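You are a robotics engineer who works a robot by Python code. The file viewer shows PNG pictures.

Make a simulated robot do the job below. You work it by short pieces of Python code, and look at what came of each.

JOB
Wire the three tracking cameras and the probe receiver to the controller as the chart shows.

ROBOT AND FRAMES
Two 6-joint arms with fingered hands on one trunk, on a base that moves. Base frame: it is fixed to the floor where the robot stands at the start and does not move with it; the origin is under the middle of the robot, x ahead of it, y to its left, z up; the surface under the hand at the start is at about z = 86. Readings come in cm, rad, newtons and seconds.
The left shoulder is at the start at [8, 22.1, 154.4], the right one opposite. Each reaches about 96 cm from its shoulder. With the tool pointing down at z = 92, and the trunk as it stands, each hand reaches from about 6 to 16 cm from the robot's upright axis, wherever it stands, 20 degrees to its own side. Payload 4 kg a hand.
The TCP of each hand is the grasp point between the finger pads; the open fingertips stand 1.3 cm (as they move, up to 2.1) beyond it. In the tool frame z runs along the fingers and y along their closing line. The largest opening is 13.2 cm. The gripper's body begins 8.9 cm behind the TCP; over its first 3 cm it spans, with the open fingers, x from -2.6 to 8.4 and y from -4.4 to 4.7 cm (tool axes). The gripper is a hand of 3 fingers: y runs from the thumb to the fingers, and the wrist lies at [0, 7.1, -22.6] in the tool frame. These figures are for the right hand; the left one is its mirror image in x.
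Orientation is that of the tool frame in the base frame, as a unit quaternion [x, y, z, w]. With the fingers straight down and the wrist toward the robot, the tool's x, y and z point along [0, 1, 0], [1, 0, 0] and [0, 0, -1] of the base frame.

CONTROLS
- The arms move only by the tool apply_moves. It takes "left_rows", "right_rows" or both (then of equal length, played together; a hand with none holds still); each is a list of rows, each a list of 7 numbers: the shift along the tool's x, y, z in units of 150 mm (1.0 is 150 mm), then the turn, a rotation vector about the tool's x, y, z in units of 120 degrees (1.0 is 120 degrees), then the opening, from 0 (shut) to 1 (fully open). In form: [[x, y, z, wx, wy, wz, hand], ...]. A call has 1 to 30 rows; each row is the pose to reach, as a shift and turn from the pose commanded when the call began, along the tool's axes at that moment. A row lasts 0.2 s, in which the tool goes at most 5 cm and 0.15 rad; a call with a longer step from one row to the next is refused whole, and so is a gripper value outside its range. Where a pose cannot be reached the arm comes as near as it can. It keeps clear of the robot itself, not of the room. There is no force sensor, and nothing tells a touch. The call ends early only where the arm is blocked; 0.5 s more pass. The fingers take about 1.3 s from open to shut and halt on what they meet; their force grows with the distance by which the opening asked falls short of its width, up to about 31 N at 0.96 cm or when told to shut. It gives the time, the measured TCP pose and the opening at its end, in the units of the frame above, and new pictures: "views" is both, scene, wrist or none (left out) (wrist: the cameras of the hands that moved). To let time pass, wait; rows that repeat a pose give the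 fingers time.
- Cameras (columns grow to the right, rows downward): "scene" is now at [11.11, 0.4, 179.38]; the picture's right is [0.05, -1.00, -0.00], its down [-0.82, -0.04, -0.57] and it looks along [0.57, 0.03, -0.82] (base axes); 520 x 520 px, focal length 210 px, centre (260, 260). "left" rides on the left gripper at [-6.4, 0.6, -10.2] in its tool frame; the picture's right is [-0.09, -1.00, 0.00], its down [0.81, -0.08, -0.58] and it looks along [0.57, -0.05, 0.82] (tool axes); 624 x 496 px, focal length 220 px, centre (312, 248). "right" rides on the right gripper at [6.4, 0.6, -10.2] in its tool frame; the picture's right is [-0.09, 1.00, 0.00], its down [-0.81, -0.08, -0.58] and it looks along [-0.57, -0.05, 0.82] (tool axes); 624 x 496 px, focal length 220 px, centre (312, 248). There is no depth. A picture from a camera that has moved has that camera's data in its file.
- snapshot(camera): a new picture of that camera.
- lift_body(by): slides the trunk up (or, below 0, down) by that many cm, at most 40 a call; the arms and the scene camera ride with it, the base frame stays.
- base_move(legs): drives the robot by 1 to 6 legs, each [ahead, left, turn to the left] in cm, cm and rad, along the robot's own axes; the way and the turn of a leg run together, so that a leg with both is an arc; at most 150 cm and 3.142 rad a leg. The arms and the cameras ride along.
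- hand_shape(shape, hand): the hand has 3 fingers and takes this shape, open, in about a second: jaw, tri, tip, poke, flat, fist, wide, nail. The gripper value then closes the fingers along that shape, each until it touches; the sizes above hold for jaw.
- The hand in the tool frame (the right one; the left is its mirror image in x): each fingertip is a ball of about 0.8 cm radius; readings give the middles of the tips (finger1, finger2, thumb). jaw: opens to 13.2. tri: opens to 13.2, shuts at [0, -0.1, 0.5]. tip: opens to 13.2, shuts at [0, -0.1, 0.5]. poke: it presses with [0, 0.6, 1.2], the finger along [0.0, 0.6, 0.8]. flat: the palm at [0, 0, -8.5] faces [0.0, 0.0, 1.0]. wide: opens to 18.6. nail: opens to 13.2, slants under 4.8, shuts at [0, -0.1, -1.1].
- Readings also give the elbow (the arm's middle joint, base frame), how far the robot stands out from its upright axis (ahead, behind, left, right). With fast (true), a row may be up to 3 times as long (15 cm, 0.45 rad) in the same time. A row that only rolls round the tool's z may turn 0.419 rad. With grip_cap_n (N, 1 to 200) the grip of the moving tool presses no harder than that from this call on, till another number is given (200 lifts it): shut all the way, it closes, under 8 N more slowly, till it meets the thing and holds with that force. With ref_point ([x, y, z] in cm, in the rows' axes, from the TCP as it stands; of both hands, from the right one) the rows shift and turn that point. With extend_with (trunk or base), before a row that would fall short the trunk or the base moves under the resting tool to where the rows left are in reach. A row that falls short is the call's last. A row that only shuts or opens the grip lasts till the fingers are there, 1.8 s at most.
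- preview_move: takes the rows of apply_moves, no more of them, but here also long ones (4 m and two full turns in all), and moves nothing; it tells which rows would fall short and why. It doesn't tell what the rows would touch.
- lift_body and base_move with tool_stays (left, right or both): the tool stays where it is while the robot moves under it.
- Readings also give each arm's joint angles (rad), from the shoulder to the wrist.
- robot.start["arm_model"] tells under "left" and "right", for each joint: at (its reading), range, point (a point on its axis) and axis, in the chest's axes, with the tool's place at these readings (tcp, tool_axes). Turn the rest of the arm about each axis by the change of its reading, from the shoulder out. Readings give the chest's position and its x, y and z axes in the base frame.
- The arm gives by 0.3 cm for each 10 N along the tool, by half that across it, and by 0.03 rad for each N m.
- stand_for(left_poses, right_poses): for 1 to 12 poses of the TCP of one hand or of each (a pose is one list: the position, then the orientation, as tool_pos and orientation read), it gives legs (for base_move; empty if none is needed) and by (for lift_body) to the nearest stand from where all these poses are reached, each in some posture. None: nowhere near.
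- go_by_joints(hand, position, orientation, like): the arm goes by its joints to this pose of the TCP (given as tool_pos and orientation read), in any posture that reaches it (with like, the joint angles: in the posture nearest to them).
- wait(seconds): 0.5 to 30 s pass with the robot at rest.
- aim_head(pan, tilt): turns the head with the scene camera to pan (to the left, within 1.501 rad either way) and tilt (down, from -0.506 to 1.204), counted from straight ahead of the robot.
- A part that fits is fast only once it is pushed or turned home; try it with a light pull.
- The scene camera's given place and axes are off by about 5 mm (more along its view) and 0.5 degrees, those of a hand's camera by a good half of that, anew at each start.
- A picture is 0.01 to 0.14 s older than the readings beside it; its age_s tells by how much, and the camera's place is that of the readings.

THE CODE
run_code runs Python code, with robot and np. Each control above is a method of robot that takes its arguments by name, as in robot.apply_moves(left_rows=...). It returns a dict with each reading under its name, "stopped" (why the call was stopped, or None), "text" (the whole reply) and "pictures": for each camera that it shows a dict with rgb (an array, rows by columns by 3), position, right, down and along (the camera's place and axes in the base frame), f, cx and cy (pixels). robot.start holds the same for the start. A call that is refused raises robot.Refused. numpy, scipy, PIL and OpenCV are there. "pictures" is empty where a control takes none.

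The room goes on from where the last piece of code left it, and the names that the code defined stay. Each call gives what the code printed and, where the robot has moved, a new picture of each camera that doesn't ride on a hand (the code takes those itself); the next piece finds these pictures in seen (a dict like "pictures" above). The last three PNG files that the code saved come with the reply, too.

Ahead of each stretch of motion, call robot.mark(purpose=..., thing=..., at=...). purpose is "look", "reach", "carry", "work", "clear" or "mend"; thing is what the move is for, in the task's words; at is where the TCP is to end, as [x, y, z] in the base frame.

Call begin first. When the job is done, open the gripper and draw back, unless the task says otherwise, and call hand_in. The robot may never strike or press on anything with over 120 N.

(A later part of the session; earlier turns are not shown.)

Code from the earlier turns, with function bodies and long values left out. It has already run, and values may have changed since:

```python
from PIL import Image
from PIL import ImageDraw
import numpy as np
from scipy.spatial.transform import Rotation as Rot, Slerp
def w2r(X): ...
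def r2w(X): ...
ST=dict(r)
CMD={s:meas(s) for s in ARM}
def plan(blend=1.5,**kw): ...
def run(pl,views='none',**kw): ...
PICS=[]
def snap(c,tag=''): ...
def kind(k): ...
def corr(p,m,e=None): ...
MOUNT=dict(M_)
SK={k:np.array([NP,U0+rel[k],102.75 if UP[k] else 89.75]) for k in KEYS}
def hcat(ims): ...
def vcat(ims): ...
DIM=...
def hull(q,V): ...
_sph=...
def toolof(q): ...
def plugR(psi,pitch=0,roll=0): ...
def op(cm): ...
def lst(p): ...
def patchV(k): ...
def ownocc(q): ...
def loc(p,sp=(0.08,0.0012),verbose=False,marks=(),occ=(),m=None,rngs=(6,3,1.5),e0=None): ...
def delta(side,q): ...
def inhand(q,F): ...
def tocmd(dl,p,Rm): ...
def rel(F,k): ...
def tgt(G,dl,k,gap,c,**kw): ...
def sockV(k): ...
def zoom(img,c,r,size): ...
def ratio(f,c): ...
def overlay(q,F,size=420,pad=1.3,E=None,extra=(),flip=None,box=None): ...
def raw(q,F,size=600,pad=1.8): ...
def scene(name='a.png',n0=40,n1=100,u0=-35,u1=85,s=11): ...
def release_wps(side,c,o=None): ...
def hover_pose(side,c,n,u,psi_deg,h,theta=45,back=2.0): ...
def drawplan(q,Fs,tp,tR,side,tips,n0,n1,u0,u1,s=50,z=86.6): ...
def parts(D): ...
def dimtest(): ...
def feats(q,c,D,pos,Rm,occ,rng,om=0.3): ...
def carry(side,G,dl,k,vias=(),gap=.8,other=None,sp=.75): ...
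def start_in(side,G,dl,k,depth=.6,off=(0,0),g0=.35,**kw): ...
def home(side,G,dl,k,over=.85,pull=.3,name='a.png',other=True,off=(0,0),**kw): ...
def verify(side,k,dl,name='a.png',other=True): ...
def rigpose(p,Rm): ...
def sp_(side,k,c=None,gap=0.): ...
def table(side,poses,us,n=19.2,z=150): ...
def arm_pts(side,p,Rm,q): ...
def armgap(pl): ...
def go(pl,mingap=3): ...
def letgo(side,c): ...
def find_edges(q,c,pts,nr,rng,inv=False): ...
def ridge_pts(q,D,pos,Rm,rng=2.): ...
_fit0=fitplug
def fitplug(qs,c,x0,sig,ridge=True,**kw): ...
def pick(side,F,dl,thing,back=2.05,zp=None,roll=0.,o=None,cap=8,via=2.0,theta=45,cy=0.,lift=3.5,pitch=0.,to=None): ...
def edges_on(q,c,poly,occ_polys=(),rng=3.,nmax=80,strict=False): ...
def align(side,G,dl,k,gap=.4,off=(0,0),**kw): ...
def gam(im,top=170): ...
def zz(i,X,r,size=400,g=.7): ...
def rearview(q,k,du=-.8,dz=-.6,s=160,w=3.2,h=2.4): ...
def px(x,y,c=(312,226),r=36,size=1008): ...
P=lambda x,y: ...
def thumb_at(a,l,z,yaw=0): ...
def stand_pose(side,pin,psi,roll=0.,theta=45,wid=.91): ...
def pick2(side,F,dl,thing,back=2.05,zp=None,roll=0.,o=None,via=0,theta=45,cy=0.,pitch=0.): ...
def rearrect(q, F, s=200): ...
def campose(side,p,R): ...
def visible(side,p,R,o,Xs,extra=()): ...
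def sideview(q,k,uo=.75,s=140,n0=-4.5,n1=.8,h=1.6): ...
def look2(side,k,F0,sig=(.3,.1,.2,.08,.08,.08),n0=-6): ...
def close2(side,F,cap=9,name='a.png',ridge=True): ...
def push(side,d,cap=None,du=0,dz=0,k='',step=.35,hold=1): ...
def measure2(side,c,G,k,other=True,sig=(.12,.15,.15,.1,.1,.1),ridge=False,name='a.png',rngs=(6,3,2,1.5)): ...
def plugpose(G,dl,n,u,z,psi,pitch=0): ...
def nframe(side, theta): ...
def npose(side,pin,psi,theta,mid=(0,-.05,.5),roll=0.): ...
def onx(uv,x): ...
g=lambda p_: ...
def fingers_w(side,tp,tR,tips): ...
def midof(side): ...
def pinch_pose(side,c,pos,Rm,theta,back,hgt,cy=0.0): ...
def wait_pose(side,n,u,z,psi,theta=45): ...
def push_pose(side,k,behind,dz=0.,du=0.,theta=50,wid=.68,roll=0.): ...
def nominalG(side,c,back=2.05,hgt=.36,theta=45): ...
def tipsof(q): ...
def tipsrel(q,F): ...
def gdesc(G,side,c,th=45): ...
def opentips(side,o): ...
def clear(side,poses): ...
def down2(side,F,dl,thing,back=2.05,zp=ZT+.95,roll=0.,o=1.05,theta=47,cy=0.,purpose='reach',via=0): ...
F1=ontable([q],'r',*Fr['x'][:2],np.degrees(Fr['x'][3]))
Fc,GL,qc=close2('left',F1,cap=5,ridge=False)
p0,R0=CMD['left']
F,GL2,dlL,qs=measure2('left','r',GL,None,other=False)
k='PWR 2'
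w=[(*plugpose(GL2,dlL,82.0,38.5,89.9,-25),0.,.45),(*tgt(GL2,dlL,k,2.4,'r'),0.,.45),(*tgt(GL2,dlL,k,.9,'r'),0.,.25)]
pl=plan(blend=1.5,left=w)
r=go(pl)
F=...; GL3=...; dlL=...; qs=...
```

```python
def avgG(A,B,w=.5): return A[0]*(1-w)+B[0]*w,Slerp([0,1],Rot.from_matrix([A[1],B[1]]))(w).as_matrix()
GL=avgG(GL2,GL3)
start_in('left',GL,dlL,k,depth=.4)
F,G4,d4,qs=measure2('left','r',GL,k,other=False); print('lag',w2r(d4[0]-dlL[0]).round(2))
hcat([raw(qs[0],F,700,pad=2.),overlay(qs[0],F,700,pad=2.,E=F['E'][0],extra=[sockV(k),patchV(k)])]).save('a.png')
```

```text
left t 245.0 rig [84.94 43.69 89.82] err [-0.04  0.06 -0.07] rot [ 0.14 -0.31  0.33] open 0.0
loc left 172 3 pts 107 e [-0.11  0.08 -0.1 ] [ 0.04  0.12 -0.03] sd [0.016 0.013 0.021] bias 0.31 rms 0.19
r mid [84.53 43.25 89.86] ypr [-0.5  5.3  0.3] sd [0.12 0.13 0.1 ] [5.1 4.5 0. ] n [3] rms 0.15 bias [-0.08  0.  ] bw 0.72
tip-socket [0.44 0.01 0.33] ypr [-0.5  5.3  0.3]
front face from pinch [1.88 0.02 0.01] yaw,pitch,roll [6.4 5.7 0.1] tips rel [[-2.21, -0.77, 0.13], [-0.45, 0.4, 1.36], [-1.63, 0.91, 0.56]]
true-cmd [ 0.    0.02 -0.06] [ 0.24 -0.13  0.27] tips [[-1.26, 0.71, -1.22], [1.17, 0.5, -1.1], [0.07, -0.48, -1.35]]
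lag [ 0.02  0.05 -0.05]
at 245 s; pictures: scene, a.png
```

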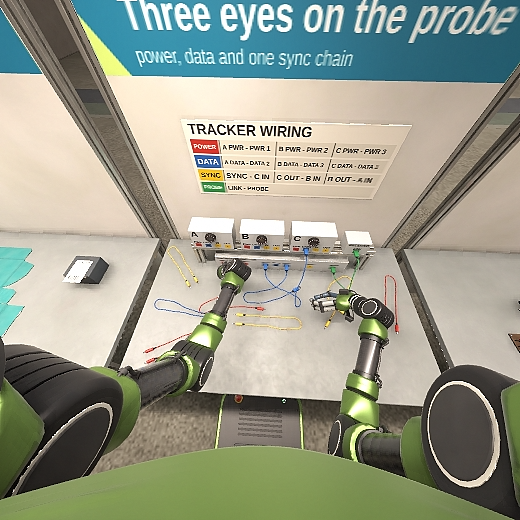

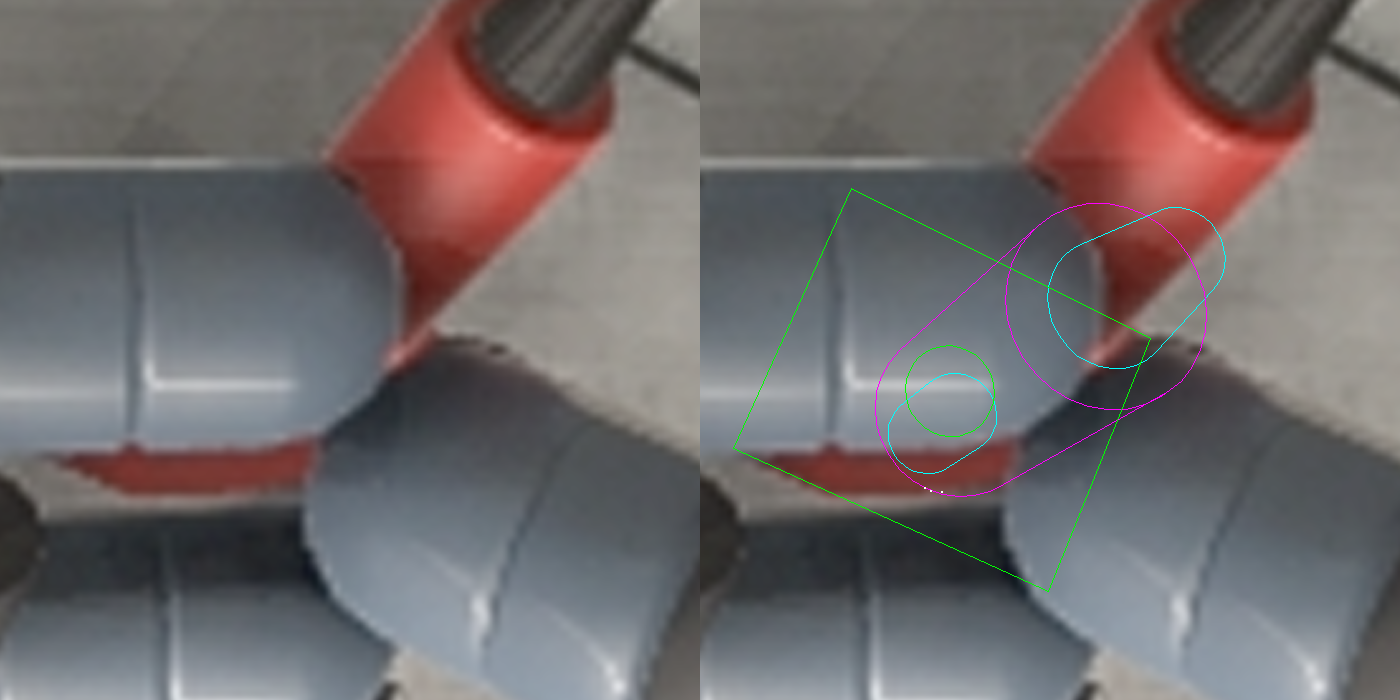

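```python
q=qs[0]; q2=loc(snap('right'),sp=(.15,.002))
Fh=fitplug([q],'r',np.r_[SK[k]+[-2.1,0,-.8],0,np.radians(22),0],[.3,.3,.4,.2,.2,1e-4],occ=[ownocc(q)],sb=.1,rngs=(10,6,3,2,1.5),ridge=False); print(rel(Fh,k),tipsrel(q,Fh).round(2).tolist())
hcat([raw(q,Fh,700,pad=1.6),overlay(q,Fh,700,pad=1.6,E=Fh['E'][0],extra=[sockV(k),patchV(k)])]).save('a.png')
hcat([raw(q2,Fh,700,pad=2.6),overlay(q2,Fh,700,pad=2.6,extra=[sockV(k),patchV(k)])]).save('b.png')
Image.fromarray(q['rgb']).resize((1248,992)).save('c.png')
```

```text
r mid [84.   43.24 88.9 ] ypr [-0.7 21.6 -0. ] sd [0.09 0.03 0.08] [1.9 4.9 0. ] n [67] rms 0.36 bias [-0.07  0.  ] bw 0.72
('tip-socket', array([-0.25, -0.01,  0.01]), 'ypr', array([-0.7, 21.6, -0. ])) [[-1.29, -0.75, 1.05], [0.74, 0.41, 1.74], [-0.62, 0.92, 1.31]]
at 245 s; pictures: a.png, b.png, c.png
```

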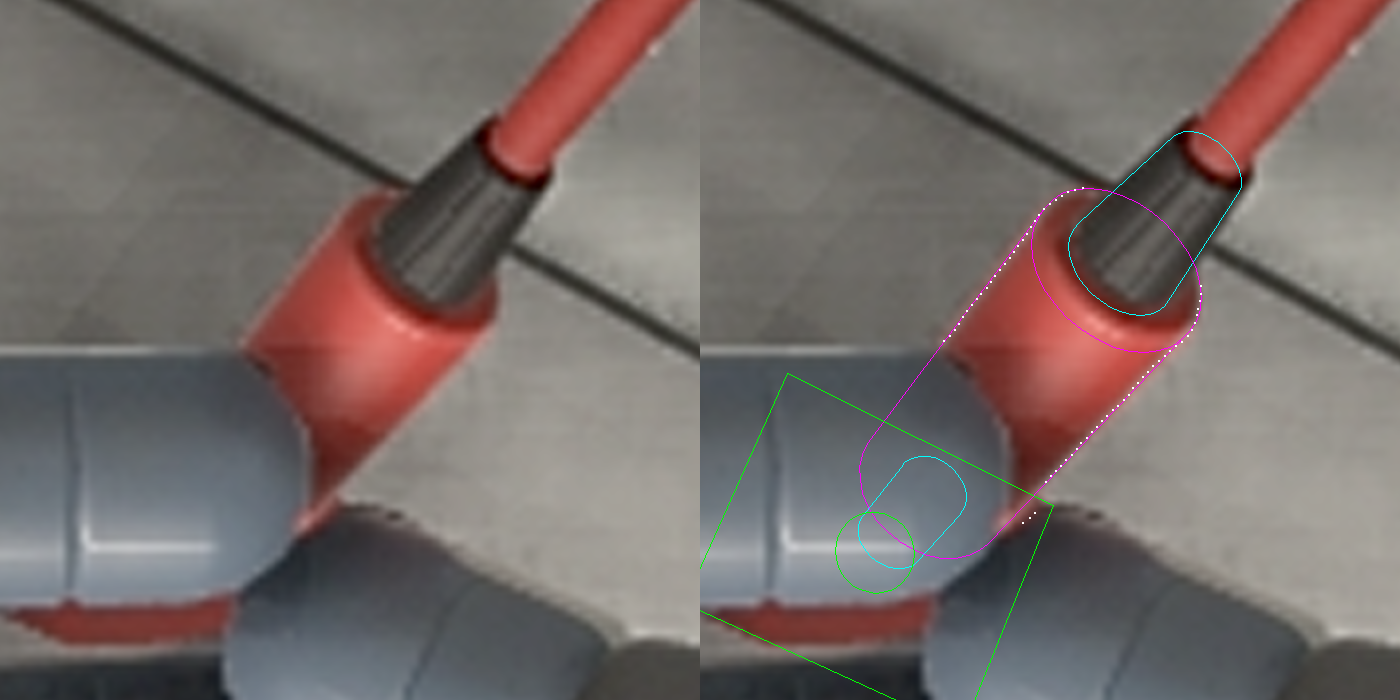

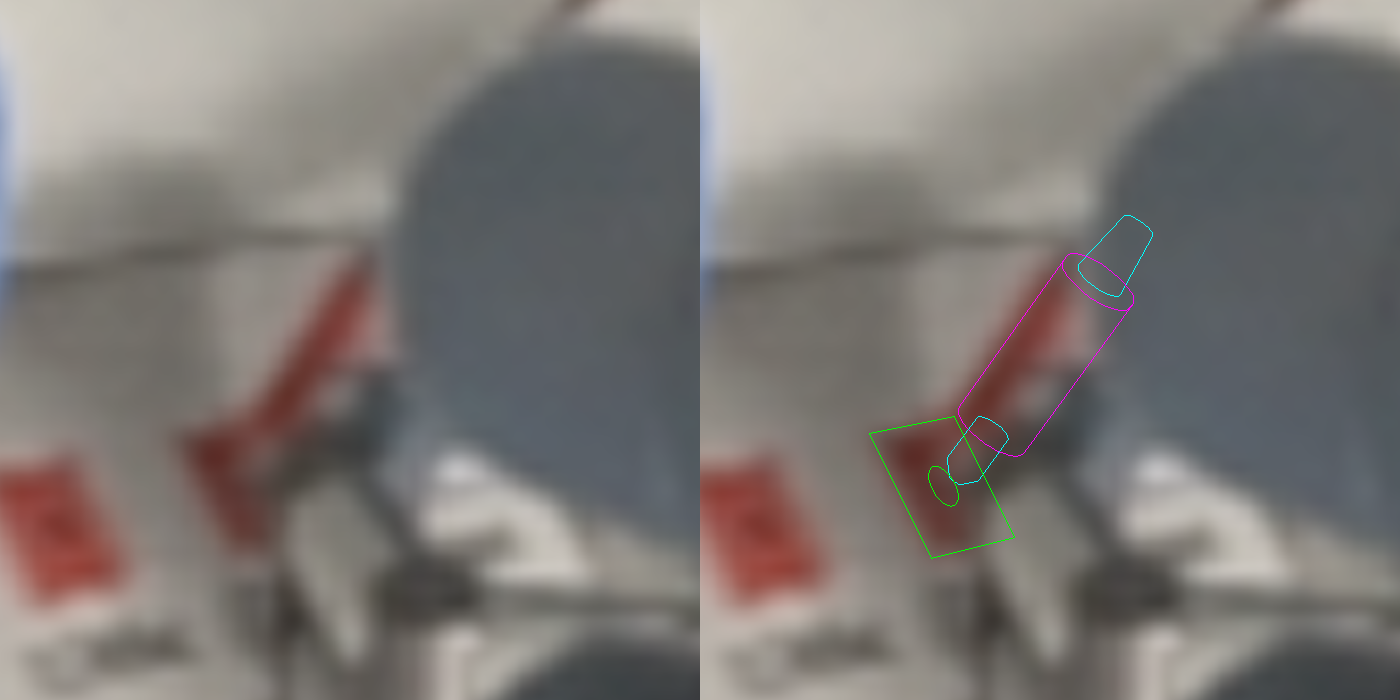

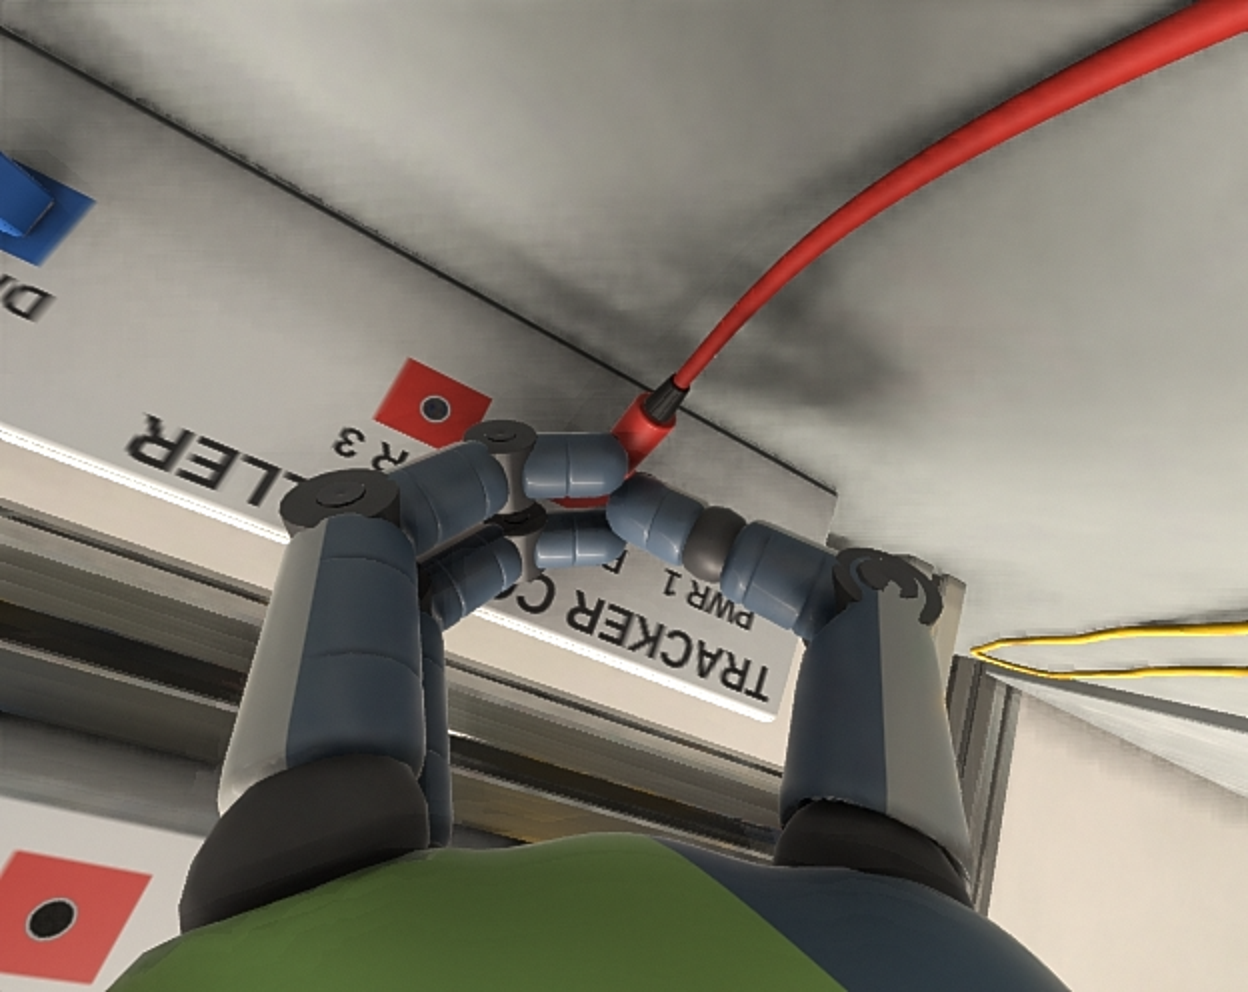

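```python
Gh=inhand(q,Fh); p0,R0=CMD['left']; p1=p0+r2w([-2.0,0,-1.0])
robot.mark(purpose='mend',thing='red power plug, slipped in the pinch',at=lst(p1))
run(plan(blend=.8,left=[(p0+r2w([-.8,0,-.25]),R0,0.,.15),(p1,R0,0.,.2)]))
F,G5,d5,qs=measure2('left','r',Gh,None,other=False,sig=(.2,.2,.2,.15,.15,.1)); print(*gdesc(Gh,'left','r'))
hcat([raw(qs[0],F,700,pad=1.8),overlay(qs[0],F,700,pad=1.8,E=F['E'][0])]).save('a.png'); Image.fromarray(qs[0]['rgb']).resize((1248,992)).save('b.png')
```

```text
left t 246.3 rig [83.03 43.61 88.86] err [ 0.05 -0.02 -0.03] rot [ 0.14 -0.31  0.33] open 0.0
loc left 174 4 pts 146 e [-0.02  0.04  0.04] [-0.03  0.02 -0.11] sd [0.017 0.019 0.014] bias 0.27 rms 0.14
r mid [81.9  42.98 87.48] ypr [-3.3 29.  -0. ] sd [0.18 0.06 0.12] [3.1 7.3 0. ] n [34] rms 0.17 bias [-0.11  0.  ] bw 0.72
front face from pinch [ 1.06 -0.39 -0.84] yaw,pitch,roll [ 3.7 29.3 -0.1] tips rel [[-0.69, -0.43, 1.33], [1.29, 0.75, 1.89], [-0.16, 1.17, 1.52]]
true-cmd [ 0.07 -0.01 -0.05] [ 0.2  -0.22  0.17] tips [[-1.13, 0.67, -1.2], [1.23, 0.49, -1.21], [0.07, -0.48, -1.35]]
front face from pinch [ 1.26 -0.07 -0.57] yaw,pitch,roll [ 6.1 22.  -0.2]
at 246 s; pictures: scene, a.png, b.png
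```

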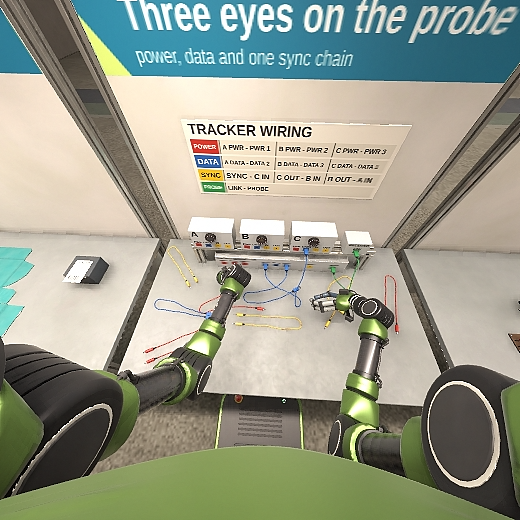

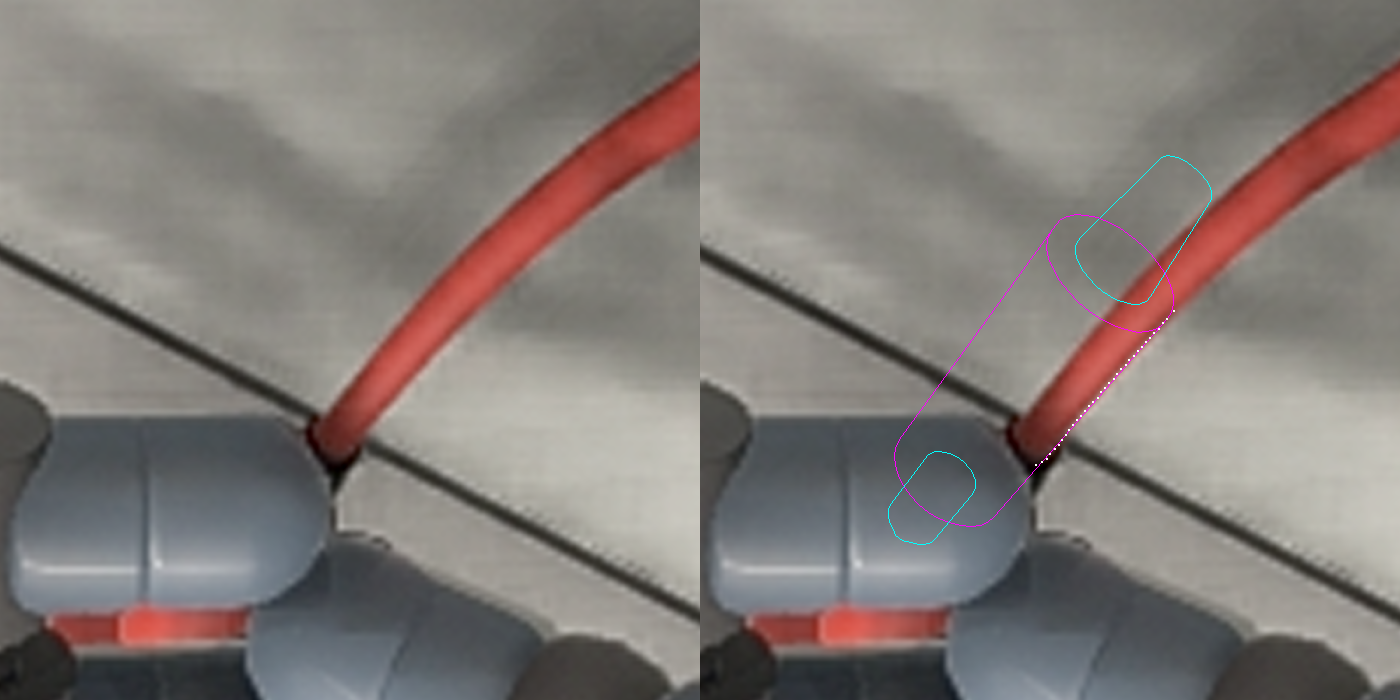

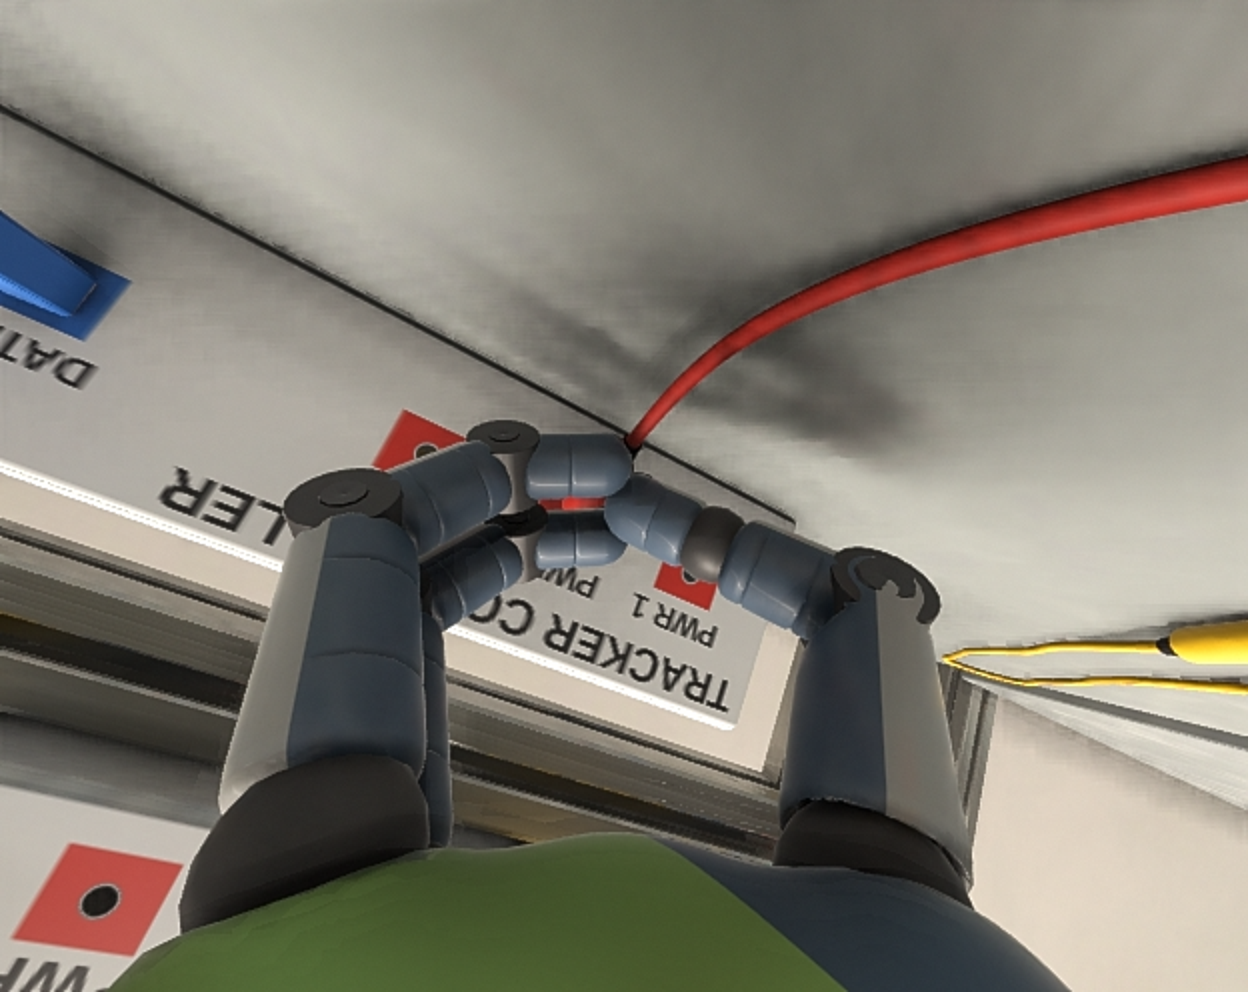

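```python
p0,R0=CMD['left']; run({'left':[(p0+r2w([-.1,0,.1]),R0,op(.9)),(p0+r2w([-.3,0,.15]),R0,op(1.9))]})
q=loc(snap('left'),sp=(.15,.002),verbose=True); q2=loc(snap('right'),sp=(.15,.002))
Fh=fitplug([q],'r',np.r_[SK[k]+[-2.1,0,-.7],0,np.radians(18),0],[.3,.3,.4,.2,.2,1e-4],occ=[ownocc(q)],sb=.1,rngs=(10,6,3,2,1.5),ridge=False); print(rel(Fh,k),tipsrel(q,Fh).round(2).tolist())
hcat([raw(q,Fh,700,pad=1.8),overlay(q,Fh,700,pad=1.8,E=Fh['E'][0],extra=[sockV(k),patchV(k)])]).save('a.png')
hcat([raw(q2,Fh,700,pad=2.6),overlay(q2,Fh,700,pad=2.6,extra=[sockV(k),patchV(k)])]).save('b.png')
```

```text
left t 247.3 rig [82.75 43.68 88.93] err [ 0.07  0.05 -0.11] rot [ 0.14 -0.31  0.33] open 1.87
loc left 175 5 pts 157 e [ 0.02 -0.01 -0.12] [ 0.02  0.14 -0.04] sd [0.01  0.014 0.012] bias 0.23 rms 0.11
r mid [83.68 43.07 89.05] ypr [-3.1 23.4  0. ] sd [0.13 0.04 0.07] [1.1 2.4 0. ] n [70] rms 0.33 bias [-0.01  0.  ] bw 0.74
('tip-socket', array([-0.6 , -0.26,  0.22]), 'ypr', array([-3.1, 23.4,  0. ])) [[-2.97, -1.6, 0.9], [-0.94, -0.58, 1.66], [-3.33, 2.08, 0.73]]
at 247 s; pictures: scene, a.png, b.png
```

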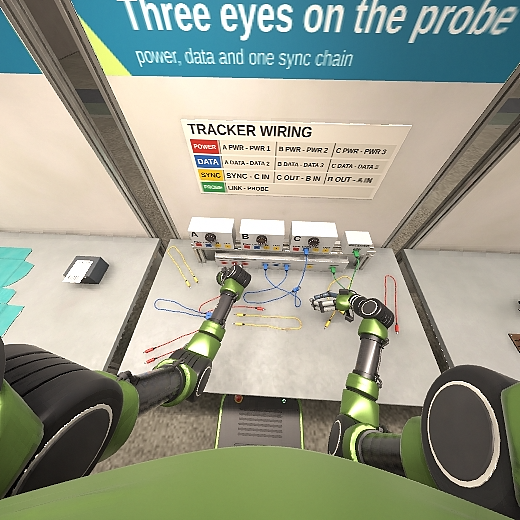

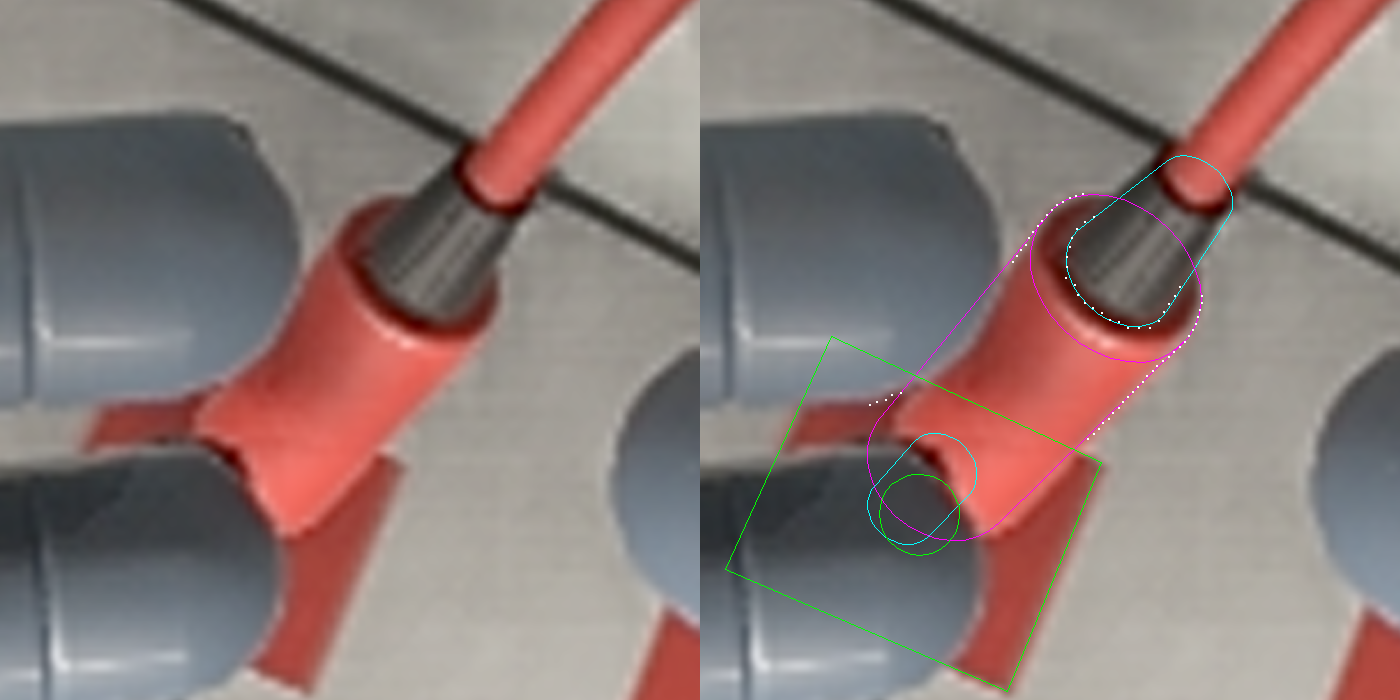

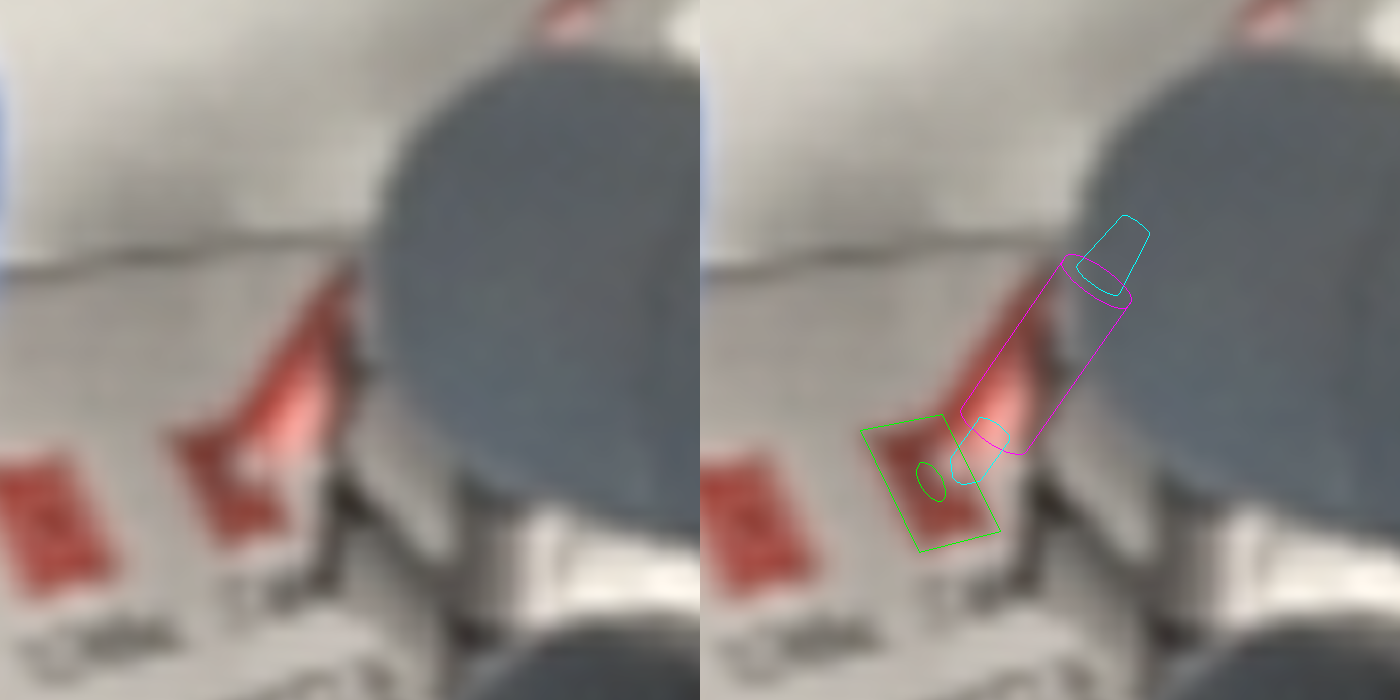

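```python
def hangfit(qs,k,pitch0=18,d0=.2,occ=None,yaw0=0,sd_d=.12):
    c=kind(k); D=DIM[c]; a=np.radians(pitch0); L=D['L']/2+D['nl']-d0
    def extra(D_,pos,Rm):
        tip=w2r(pos+Rm[:,0]*D['nl'])-SK[k]; ax=w2r(Rm[:,0]); m=tip-ax*(tip[0]-.08)/ax[0]
        return np.array([(tip[0]-d0)/sd_d,m[1]/.03,m[2]/.04])
    F=_fit0(qs,c,np.r_[SK[k]+[-L*np.cos(a),0,-L*np.sin(a)],np.radians(yaw0),a,0],[.5,.5,.6,.25,.25,1e-4],occ=occ or [ownocc(q) for q in qs],sb=.1,rngs=(8,5,3,2,1.5),extra=extra); print(rel(F,k)); return F
Fh=hangfit([q,q2],k,22,.1,occ=[ownocc(q),ownocc(q)+ownocc(q2)]); print(tipsrel(q,Fh).round(2).tolist())
hcat([overlay(q,Fh,700,pad=1.8,E=Fh['E'][0],extra=[sockV(k),patchV(k)]),overlay(q2,Fh,700,pad=2.6,E=Fh['E'][1],extra=[sockV(k),patchV(k)])]).save('a.png')
def tv(i,c,r):
    p_=PICS[i]; qq=corr(p_,MOUNT[p_['cam']],np.zeros(6)); tp,tR=toolof(qq); im=zoom((255*(qq['rgb']/255.)**.6).astype(np.uint8),np.array(c,float),r,600); d=ImageDraw.Draw(im)
    for t_ in np.array(p_['st'][p_['cam']+'_fingertips']):
        h=[tuple(v) for v in (hull(qq,(t_+.8*_sph)@tR.T+tp)-c)*300/r+300]; d.line(h+h[:1],fill=(255,0,255))
    return im
vcat([hcat([tv(160,[438,250],32),tv(160,[178,222],40),tv(164,[312,250],55)]),hcat([tv(146,[312,228],55),tv(157,[305,228],45),tv(171,[312,228],55)])]).save('b.png')
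```

```text
r mid [84.09 43.22 88.85] ypr [-0.1 20.3  0. ] sd [0.07 0.01 0.01] [0.4 0.9 0. ] n [73, 12] rms 0.32 bias [0.09 0.04] bw 0.76
('tip-socket', array([-0.13, -0.01, -0.09]), 'ypr', array([-0.1, 20.3,  0. ]))
[[-3.4, -1.65, 1.17], [-1.38, -0.71, 2.02], [-3.58, 2.04, 0.92]]
at 247 s; pictures: a.png, b.png
```

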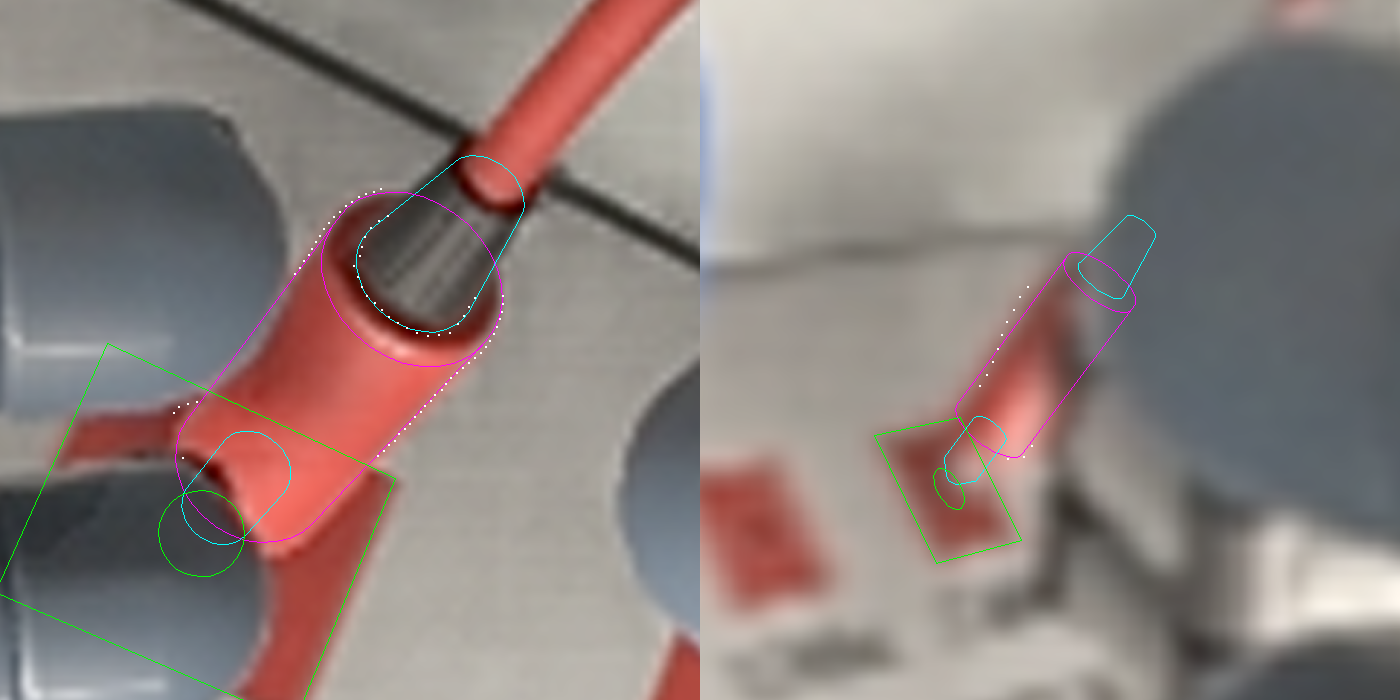

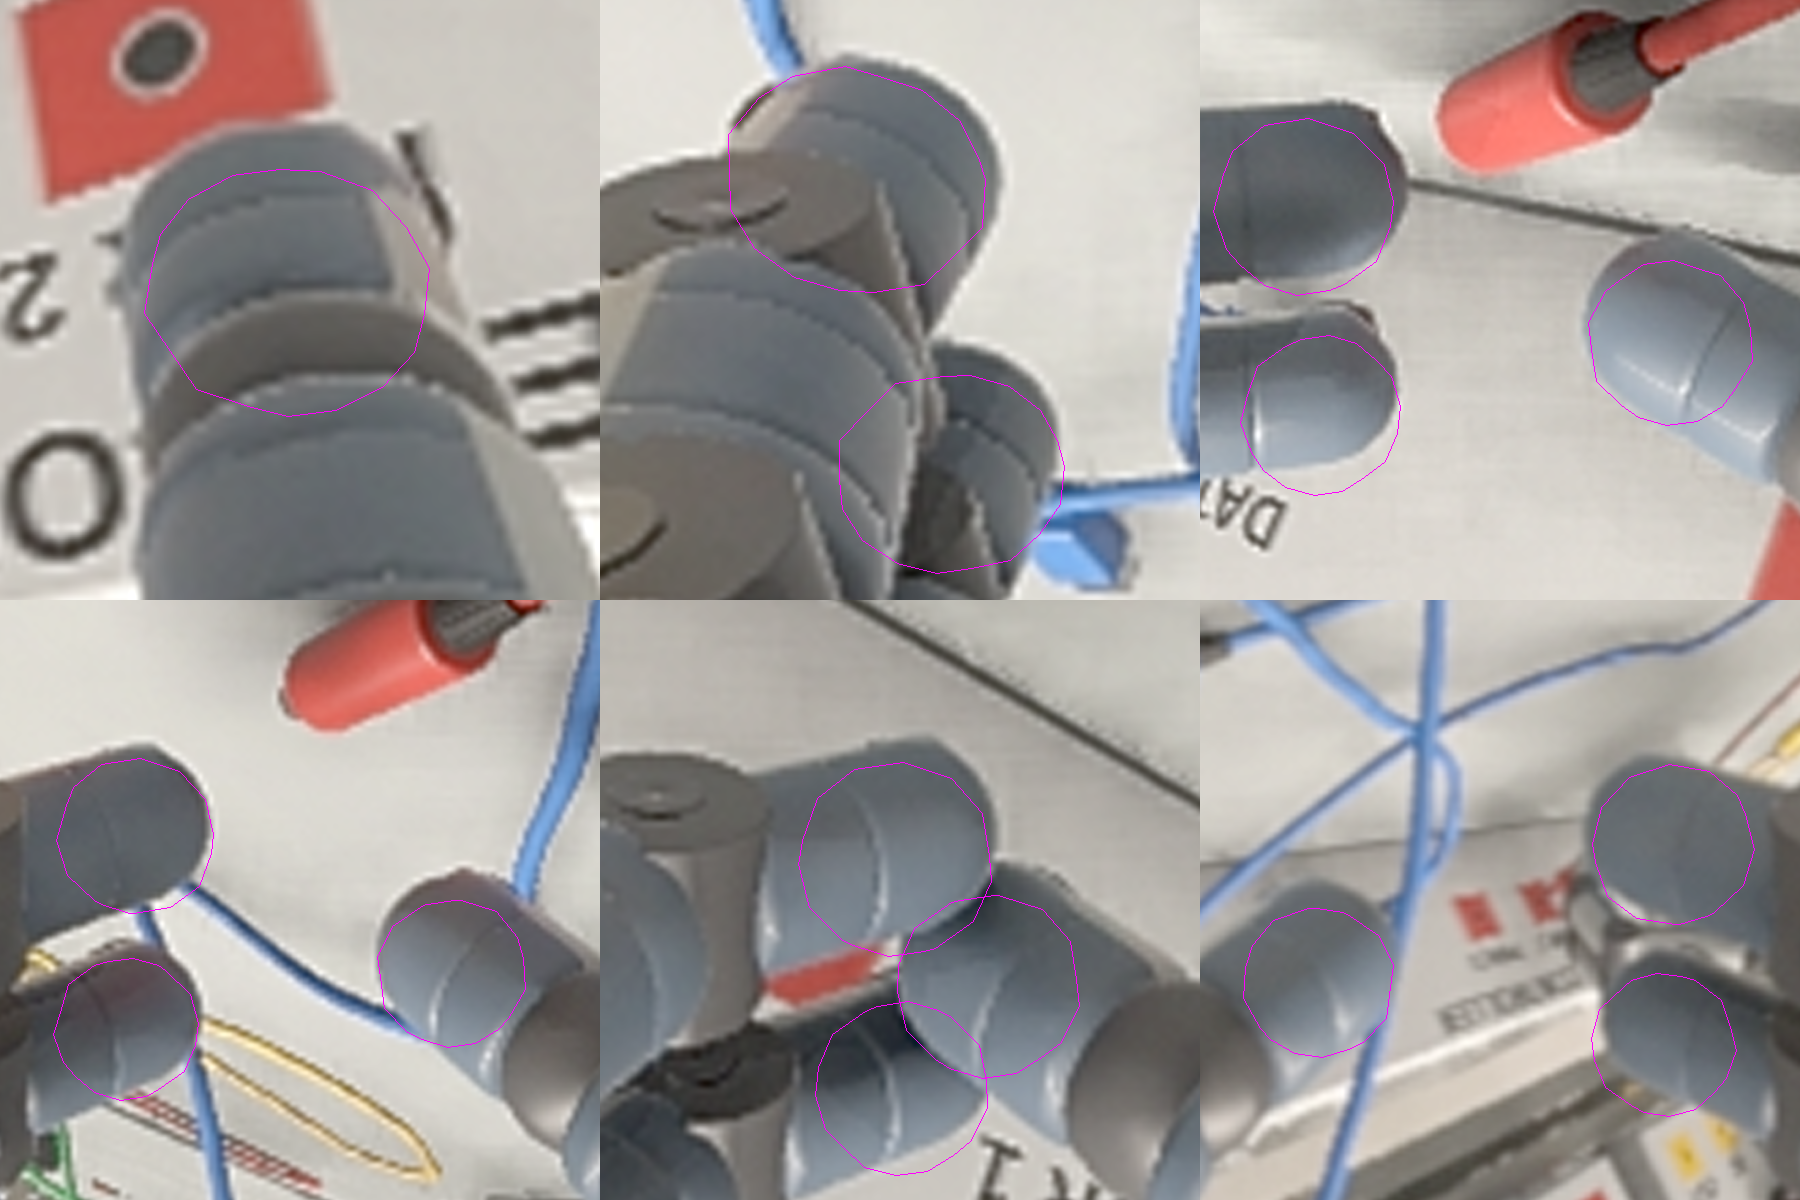

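```python
def hangpose(k,depth,pitch,yaw=0.):
    c=kind(k); Rm=plugR(np.radians(yaw),np.radians(pitch)); m=r2w(SK[k]+[.08,0,0]); tip=m+Rm[:,0]*(depth-.08); return tip-Rm[:,0]*DIM[c]['nl'],Rm
dlL=delta('left',q); print(w2r(dlL[0]).round(2))
hp,hR=hangpose(k,.03,20.8)
g_=tocmd(dlL,*pinch_pose('left','r',hp,hR,49,2.3,.02))
def cambox(side,p,R):
    sx=1 if side=='right' else -1; return np.array([[sx*x,y,z] for x,z in((7.3,-9.5),(8.4,-11.3)) for y in(-1.6,2.8)])@R.T+p
print('camera corners',np.round([w2r(v) for v in cambox('left',*g_)],1).tolist())
pl=plan(blend=.8,left=[(*g_,op(1.55),.4)]); print(clear('left',pl['left']))
robot.mark(purpose='mend',thing='red power plug hanging in PWR 2',at=lst(g_[0]))
r=go(pl)
q=loc(snap('left'),sp=(.15,.002),verbose=True); q2=loc(snap('right'),sp=(.15,.002)); print('true-cmd',w2r(delta('left',q)[0]).round(2))
Fh=hangfit([q],k,21,.05); print(tipsrel(q,Fh).round(2).tolist())
hcat([raw(q,Fh,700,pad=1.8),overlay(q,Fh,700,pad=1.8,E=Fh['E'][0],extra=[sockV(k),patchV(k)])]).save('a.png')
```

```text
[ 0.03 -0.05 -0.11]
camera corners [[72.9, 41.2, 85.5], [73.8, 37.3, 87.4], [70.9, 40.6, 85.2], [71.8, 36.8, 87.1]]
('max n', [84.4, 84.4, 84.5, 84.6, 84.7, 84.8, 84.9, 84.9, 85.0, 85.1], 'min z', [2.25, 2.19, 2.14, 2.09, 2.04, 1.97, 1.82, 1.64, 1.35, 1.19])
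left rows 10 min margin [1.54 1.25 1.15 1.8  0.73 2.49] max step 0.09 end q [-0.33  0.11  0.    1.18 -1.06 -1.04  0.13]
arm gap 20.9
left t 249.7 rig [84.13 43.52 89.04] err [-0.14 -0.08  0.1 ] rot [0.27 0.04 0.1 ] open 1.62
loc left 177 10 pts 317 e [-0.07  0.    0.04] [ 0.01  0.15 -0.03] sd [0.006 0.009 0.007] bias 0.11 rms 0.13
true-cmd [-0.07 -0.04 -0.09]
r mid [83.96 43.17 88.75] ypr [ 1.3 21.8  0. ] sd [0.08 0.02 0.02] [0.5 0.4 0. ] n [77] rms 0.36 bias [0.1 0. ] bw 0.78
('tip-socket', array([-0.29, -0.  , -0.13]), 'ypr', array([ 1.3, 21.8,  0. ]))
[[-1.94, -1.69, 0.32], [-0.48, -0.61, 1.92], [-2.25, 1.96, -0.05]]
at 250 s; pictures: scene, a.png
```

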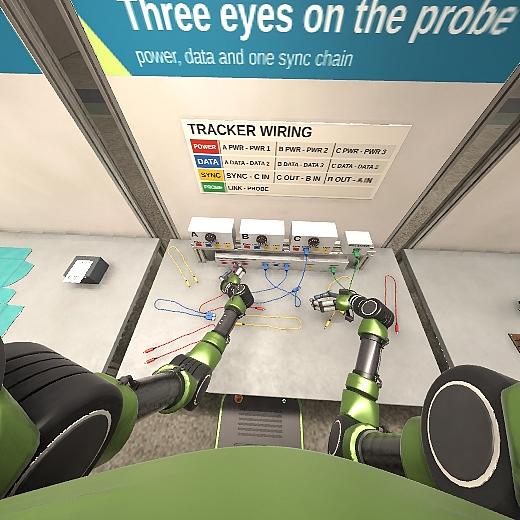

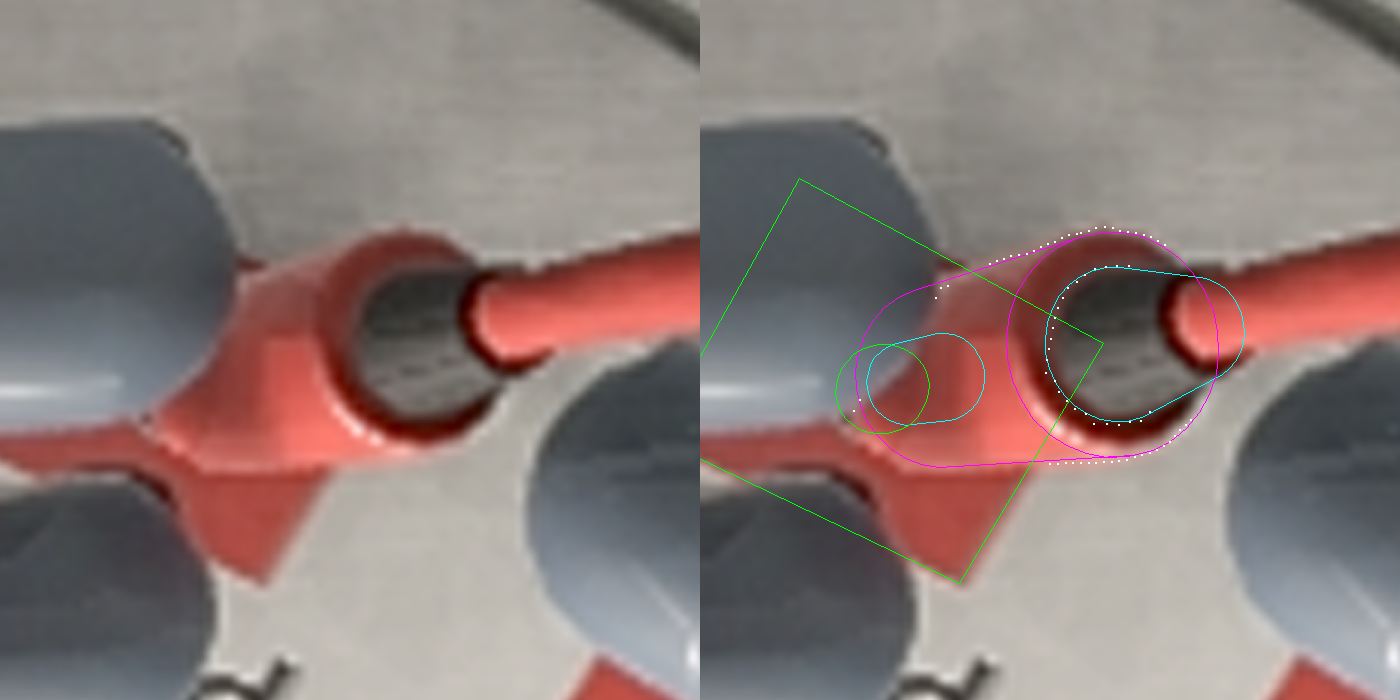

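```python
dlL=delta('left',q)
g_=tocmd(dlL,*pinch_pose('left','r',hp,hR,46,2.3,-.12))
run({'left':[(*g_,op(1.0))]})
run({'left':[(*g_,0.)]},grip_cap_n=8)
q=loc(snap('left'),sp=(.15,.002),verbose=True); q2=loc(snap('right'),sp=(.15,.002)); print('true-cmd',w2r(delta('left',q)[0]).round(2),ST['left_fingertips'])
Fh=hangfit([q],k,21,.05); print(tipsrel(q,Fh).round(2).tolist()); GL=inhand(q,Fh); print(*gdesc(GL,'left','r'))
hcat([raw(q,Fh,700,pad=1.8),overlay(q,Fh,700,pad=1.8,E=Fh['E'][0],extra=[sockV(k),patchV(k)])]).save('a.png')
```

```text
left t 250.6 rig [84.48 43.45 88.79] err [ 0.05 -0.13  0.05] rot [ 0.27 -0.24 -0.12] open 1.17
left t 251.6 rig [84.47 43.44 88.78] err [ 0.04 -0.14  0.04] rot [ 0.27 -0.24 -0.12] open 0.36
loc left 179 9 pts 231 e [-0.06 -0.12  0.06] [-0.03  0.17 -0.01] sd [0.007 0.016 0.008] bias 0.13 rms 0.13
true-cmd [-0.05 -0.06 -0.01] [[-1.23, 1.06, -0.97], [1.13, 0.62, -1.22], [0.02, -1.04, -1.29]]
r mid [84.15 43.11 88.74] ypr [ 2.6 24.3  0. ] sd [0.08 0.03 0.02] [0.5 0.5 0. ] n [53] rms 0.47 bias [0.11 0.  ] bw 0.76
('tip-socket', array([-0.14, -0.02, -0.05]), 'ypr', array([ 2.6, 24.3,  0. ]))
[[-2.06, -1.14, -0.01], [-0.83, 0.32, 1.46], [-2.1, 1.34, 0.23]]
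front face from pinch [ 2.09 -0.03 -0.01] yaw,pitch,roll [2.7 2.3 1.1]
at 252 s; pictures: scene, a.png
```

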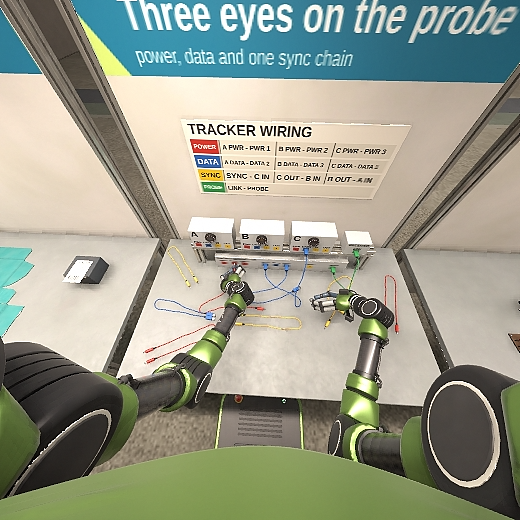

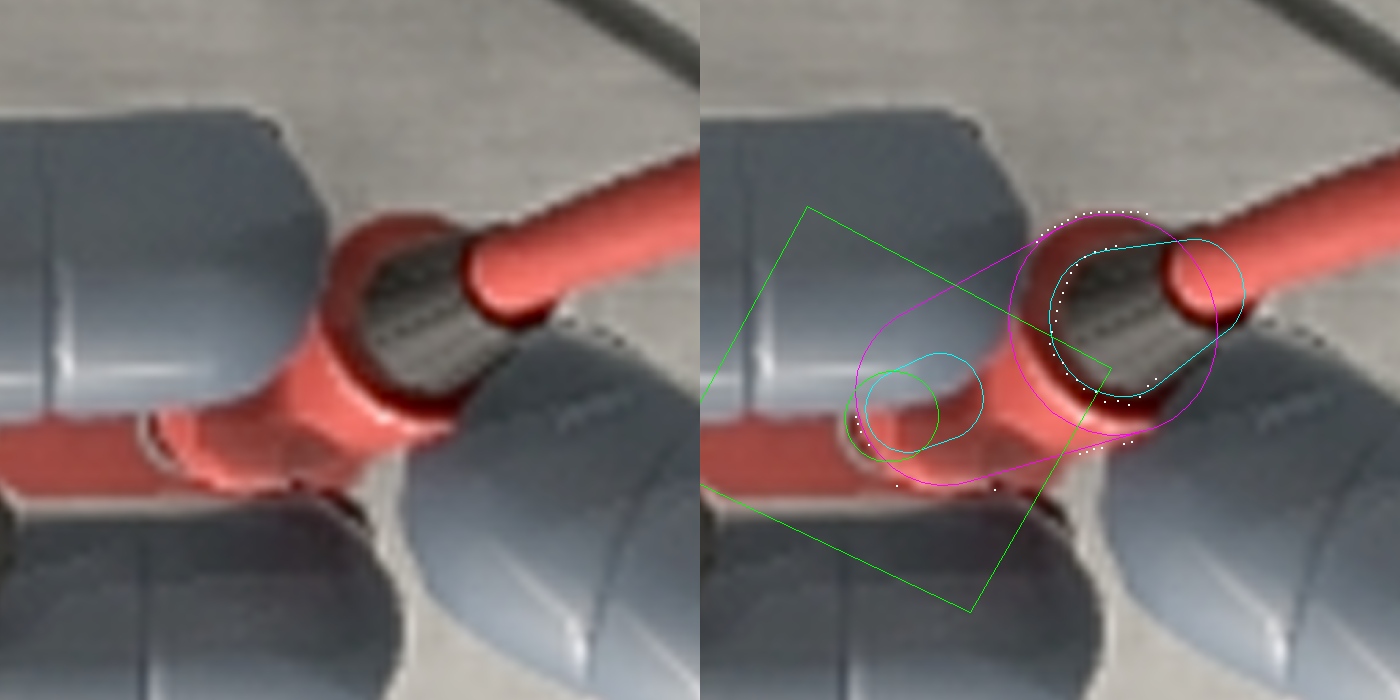

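```python
oc=ownocc(q)
F1=fitplug([q],'r',Fh['x'],[.5,.3,.3,.15,.15,1e-4],occ=[oc],sb=.1,rngs=(5,3,2,1.5),ridge=False); print(rel(F1,k),tipsrel(q,F1).round(2).tolist())
F2=fitplug([q,q2],'r',Fh['x'],[.5,.3,.3,.15,.15,1e-4],occ=[oc,oc+ownocc(q2)],sb=.2,rngs=(5,3,2,1.5),ridge=False,dims=[.1,.05,.05]); print(rel(F2,k),tipsrel(q,F2).round(2).tolist())
vcat([hcat([overlay(q,F_,600,pad=1.8,E=F_['E'][0],extra=[sockV(k),patchV(k)]),overlay(q2,F_,600,pad=2.6,extra=[sockV(k),patchV(k)]),raw(q2,F_,600,pad=2.6)]) for F_ in(F1,F2)]).save('a.png')
```

```text
r mid [83.76 43.01 88.72] ypr [ 4.3 24.6  0. ] sd [0.14 0.05 0.02] [0.7 0.9 0. ] n [51] rms 0.61 bias [-0.09  0.  ] bw 0.72
('tip-socket', array([-0.54, -0.06, -0.06]), 'ypr', array([ 4.3, 24.6,  0. ])) [[-1.72, -1.05, -0.14], [-0.44, 0.4, 1.3], [-1.69, 1.43, 0.07]]
r mid [83.77 43.05 88.75] ypr [ 5.2 25.9  0. ] sd [0.29 0.09 0.04] [0.8 0.9 0. ] n [52, 0] rms 0.49 bias [-0.07  0.  ] bw 0.73 dims 2.79 1.16 1.16
('tip-socket', array([-0.54,  0.01,  0.02]), 'ypr', array([ 5.2, 25.9,  0. ])) [[-1.78, -1.09, -0.14], [-0.44, 0.36, 1.26], [-1.71, 1.4, 0.05]]
at 252 s; pictures: a.png
```

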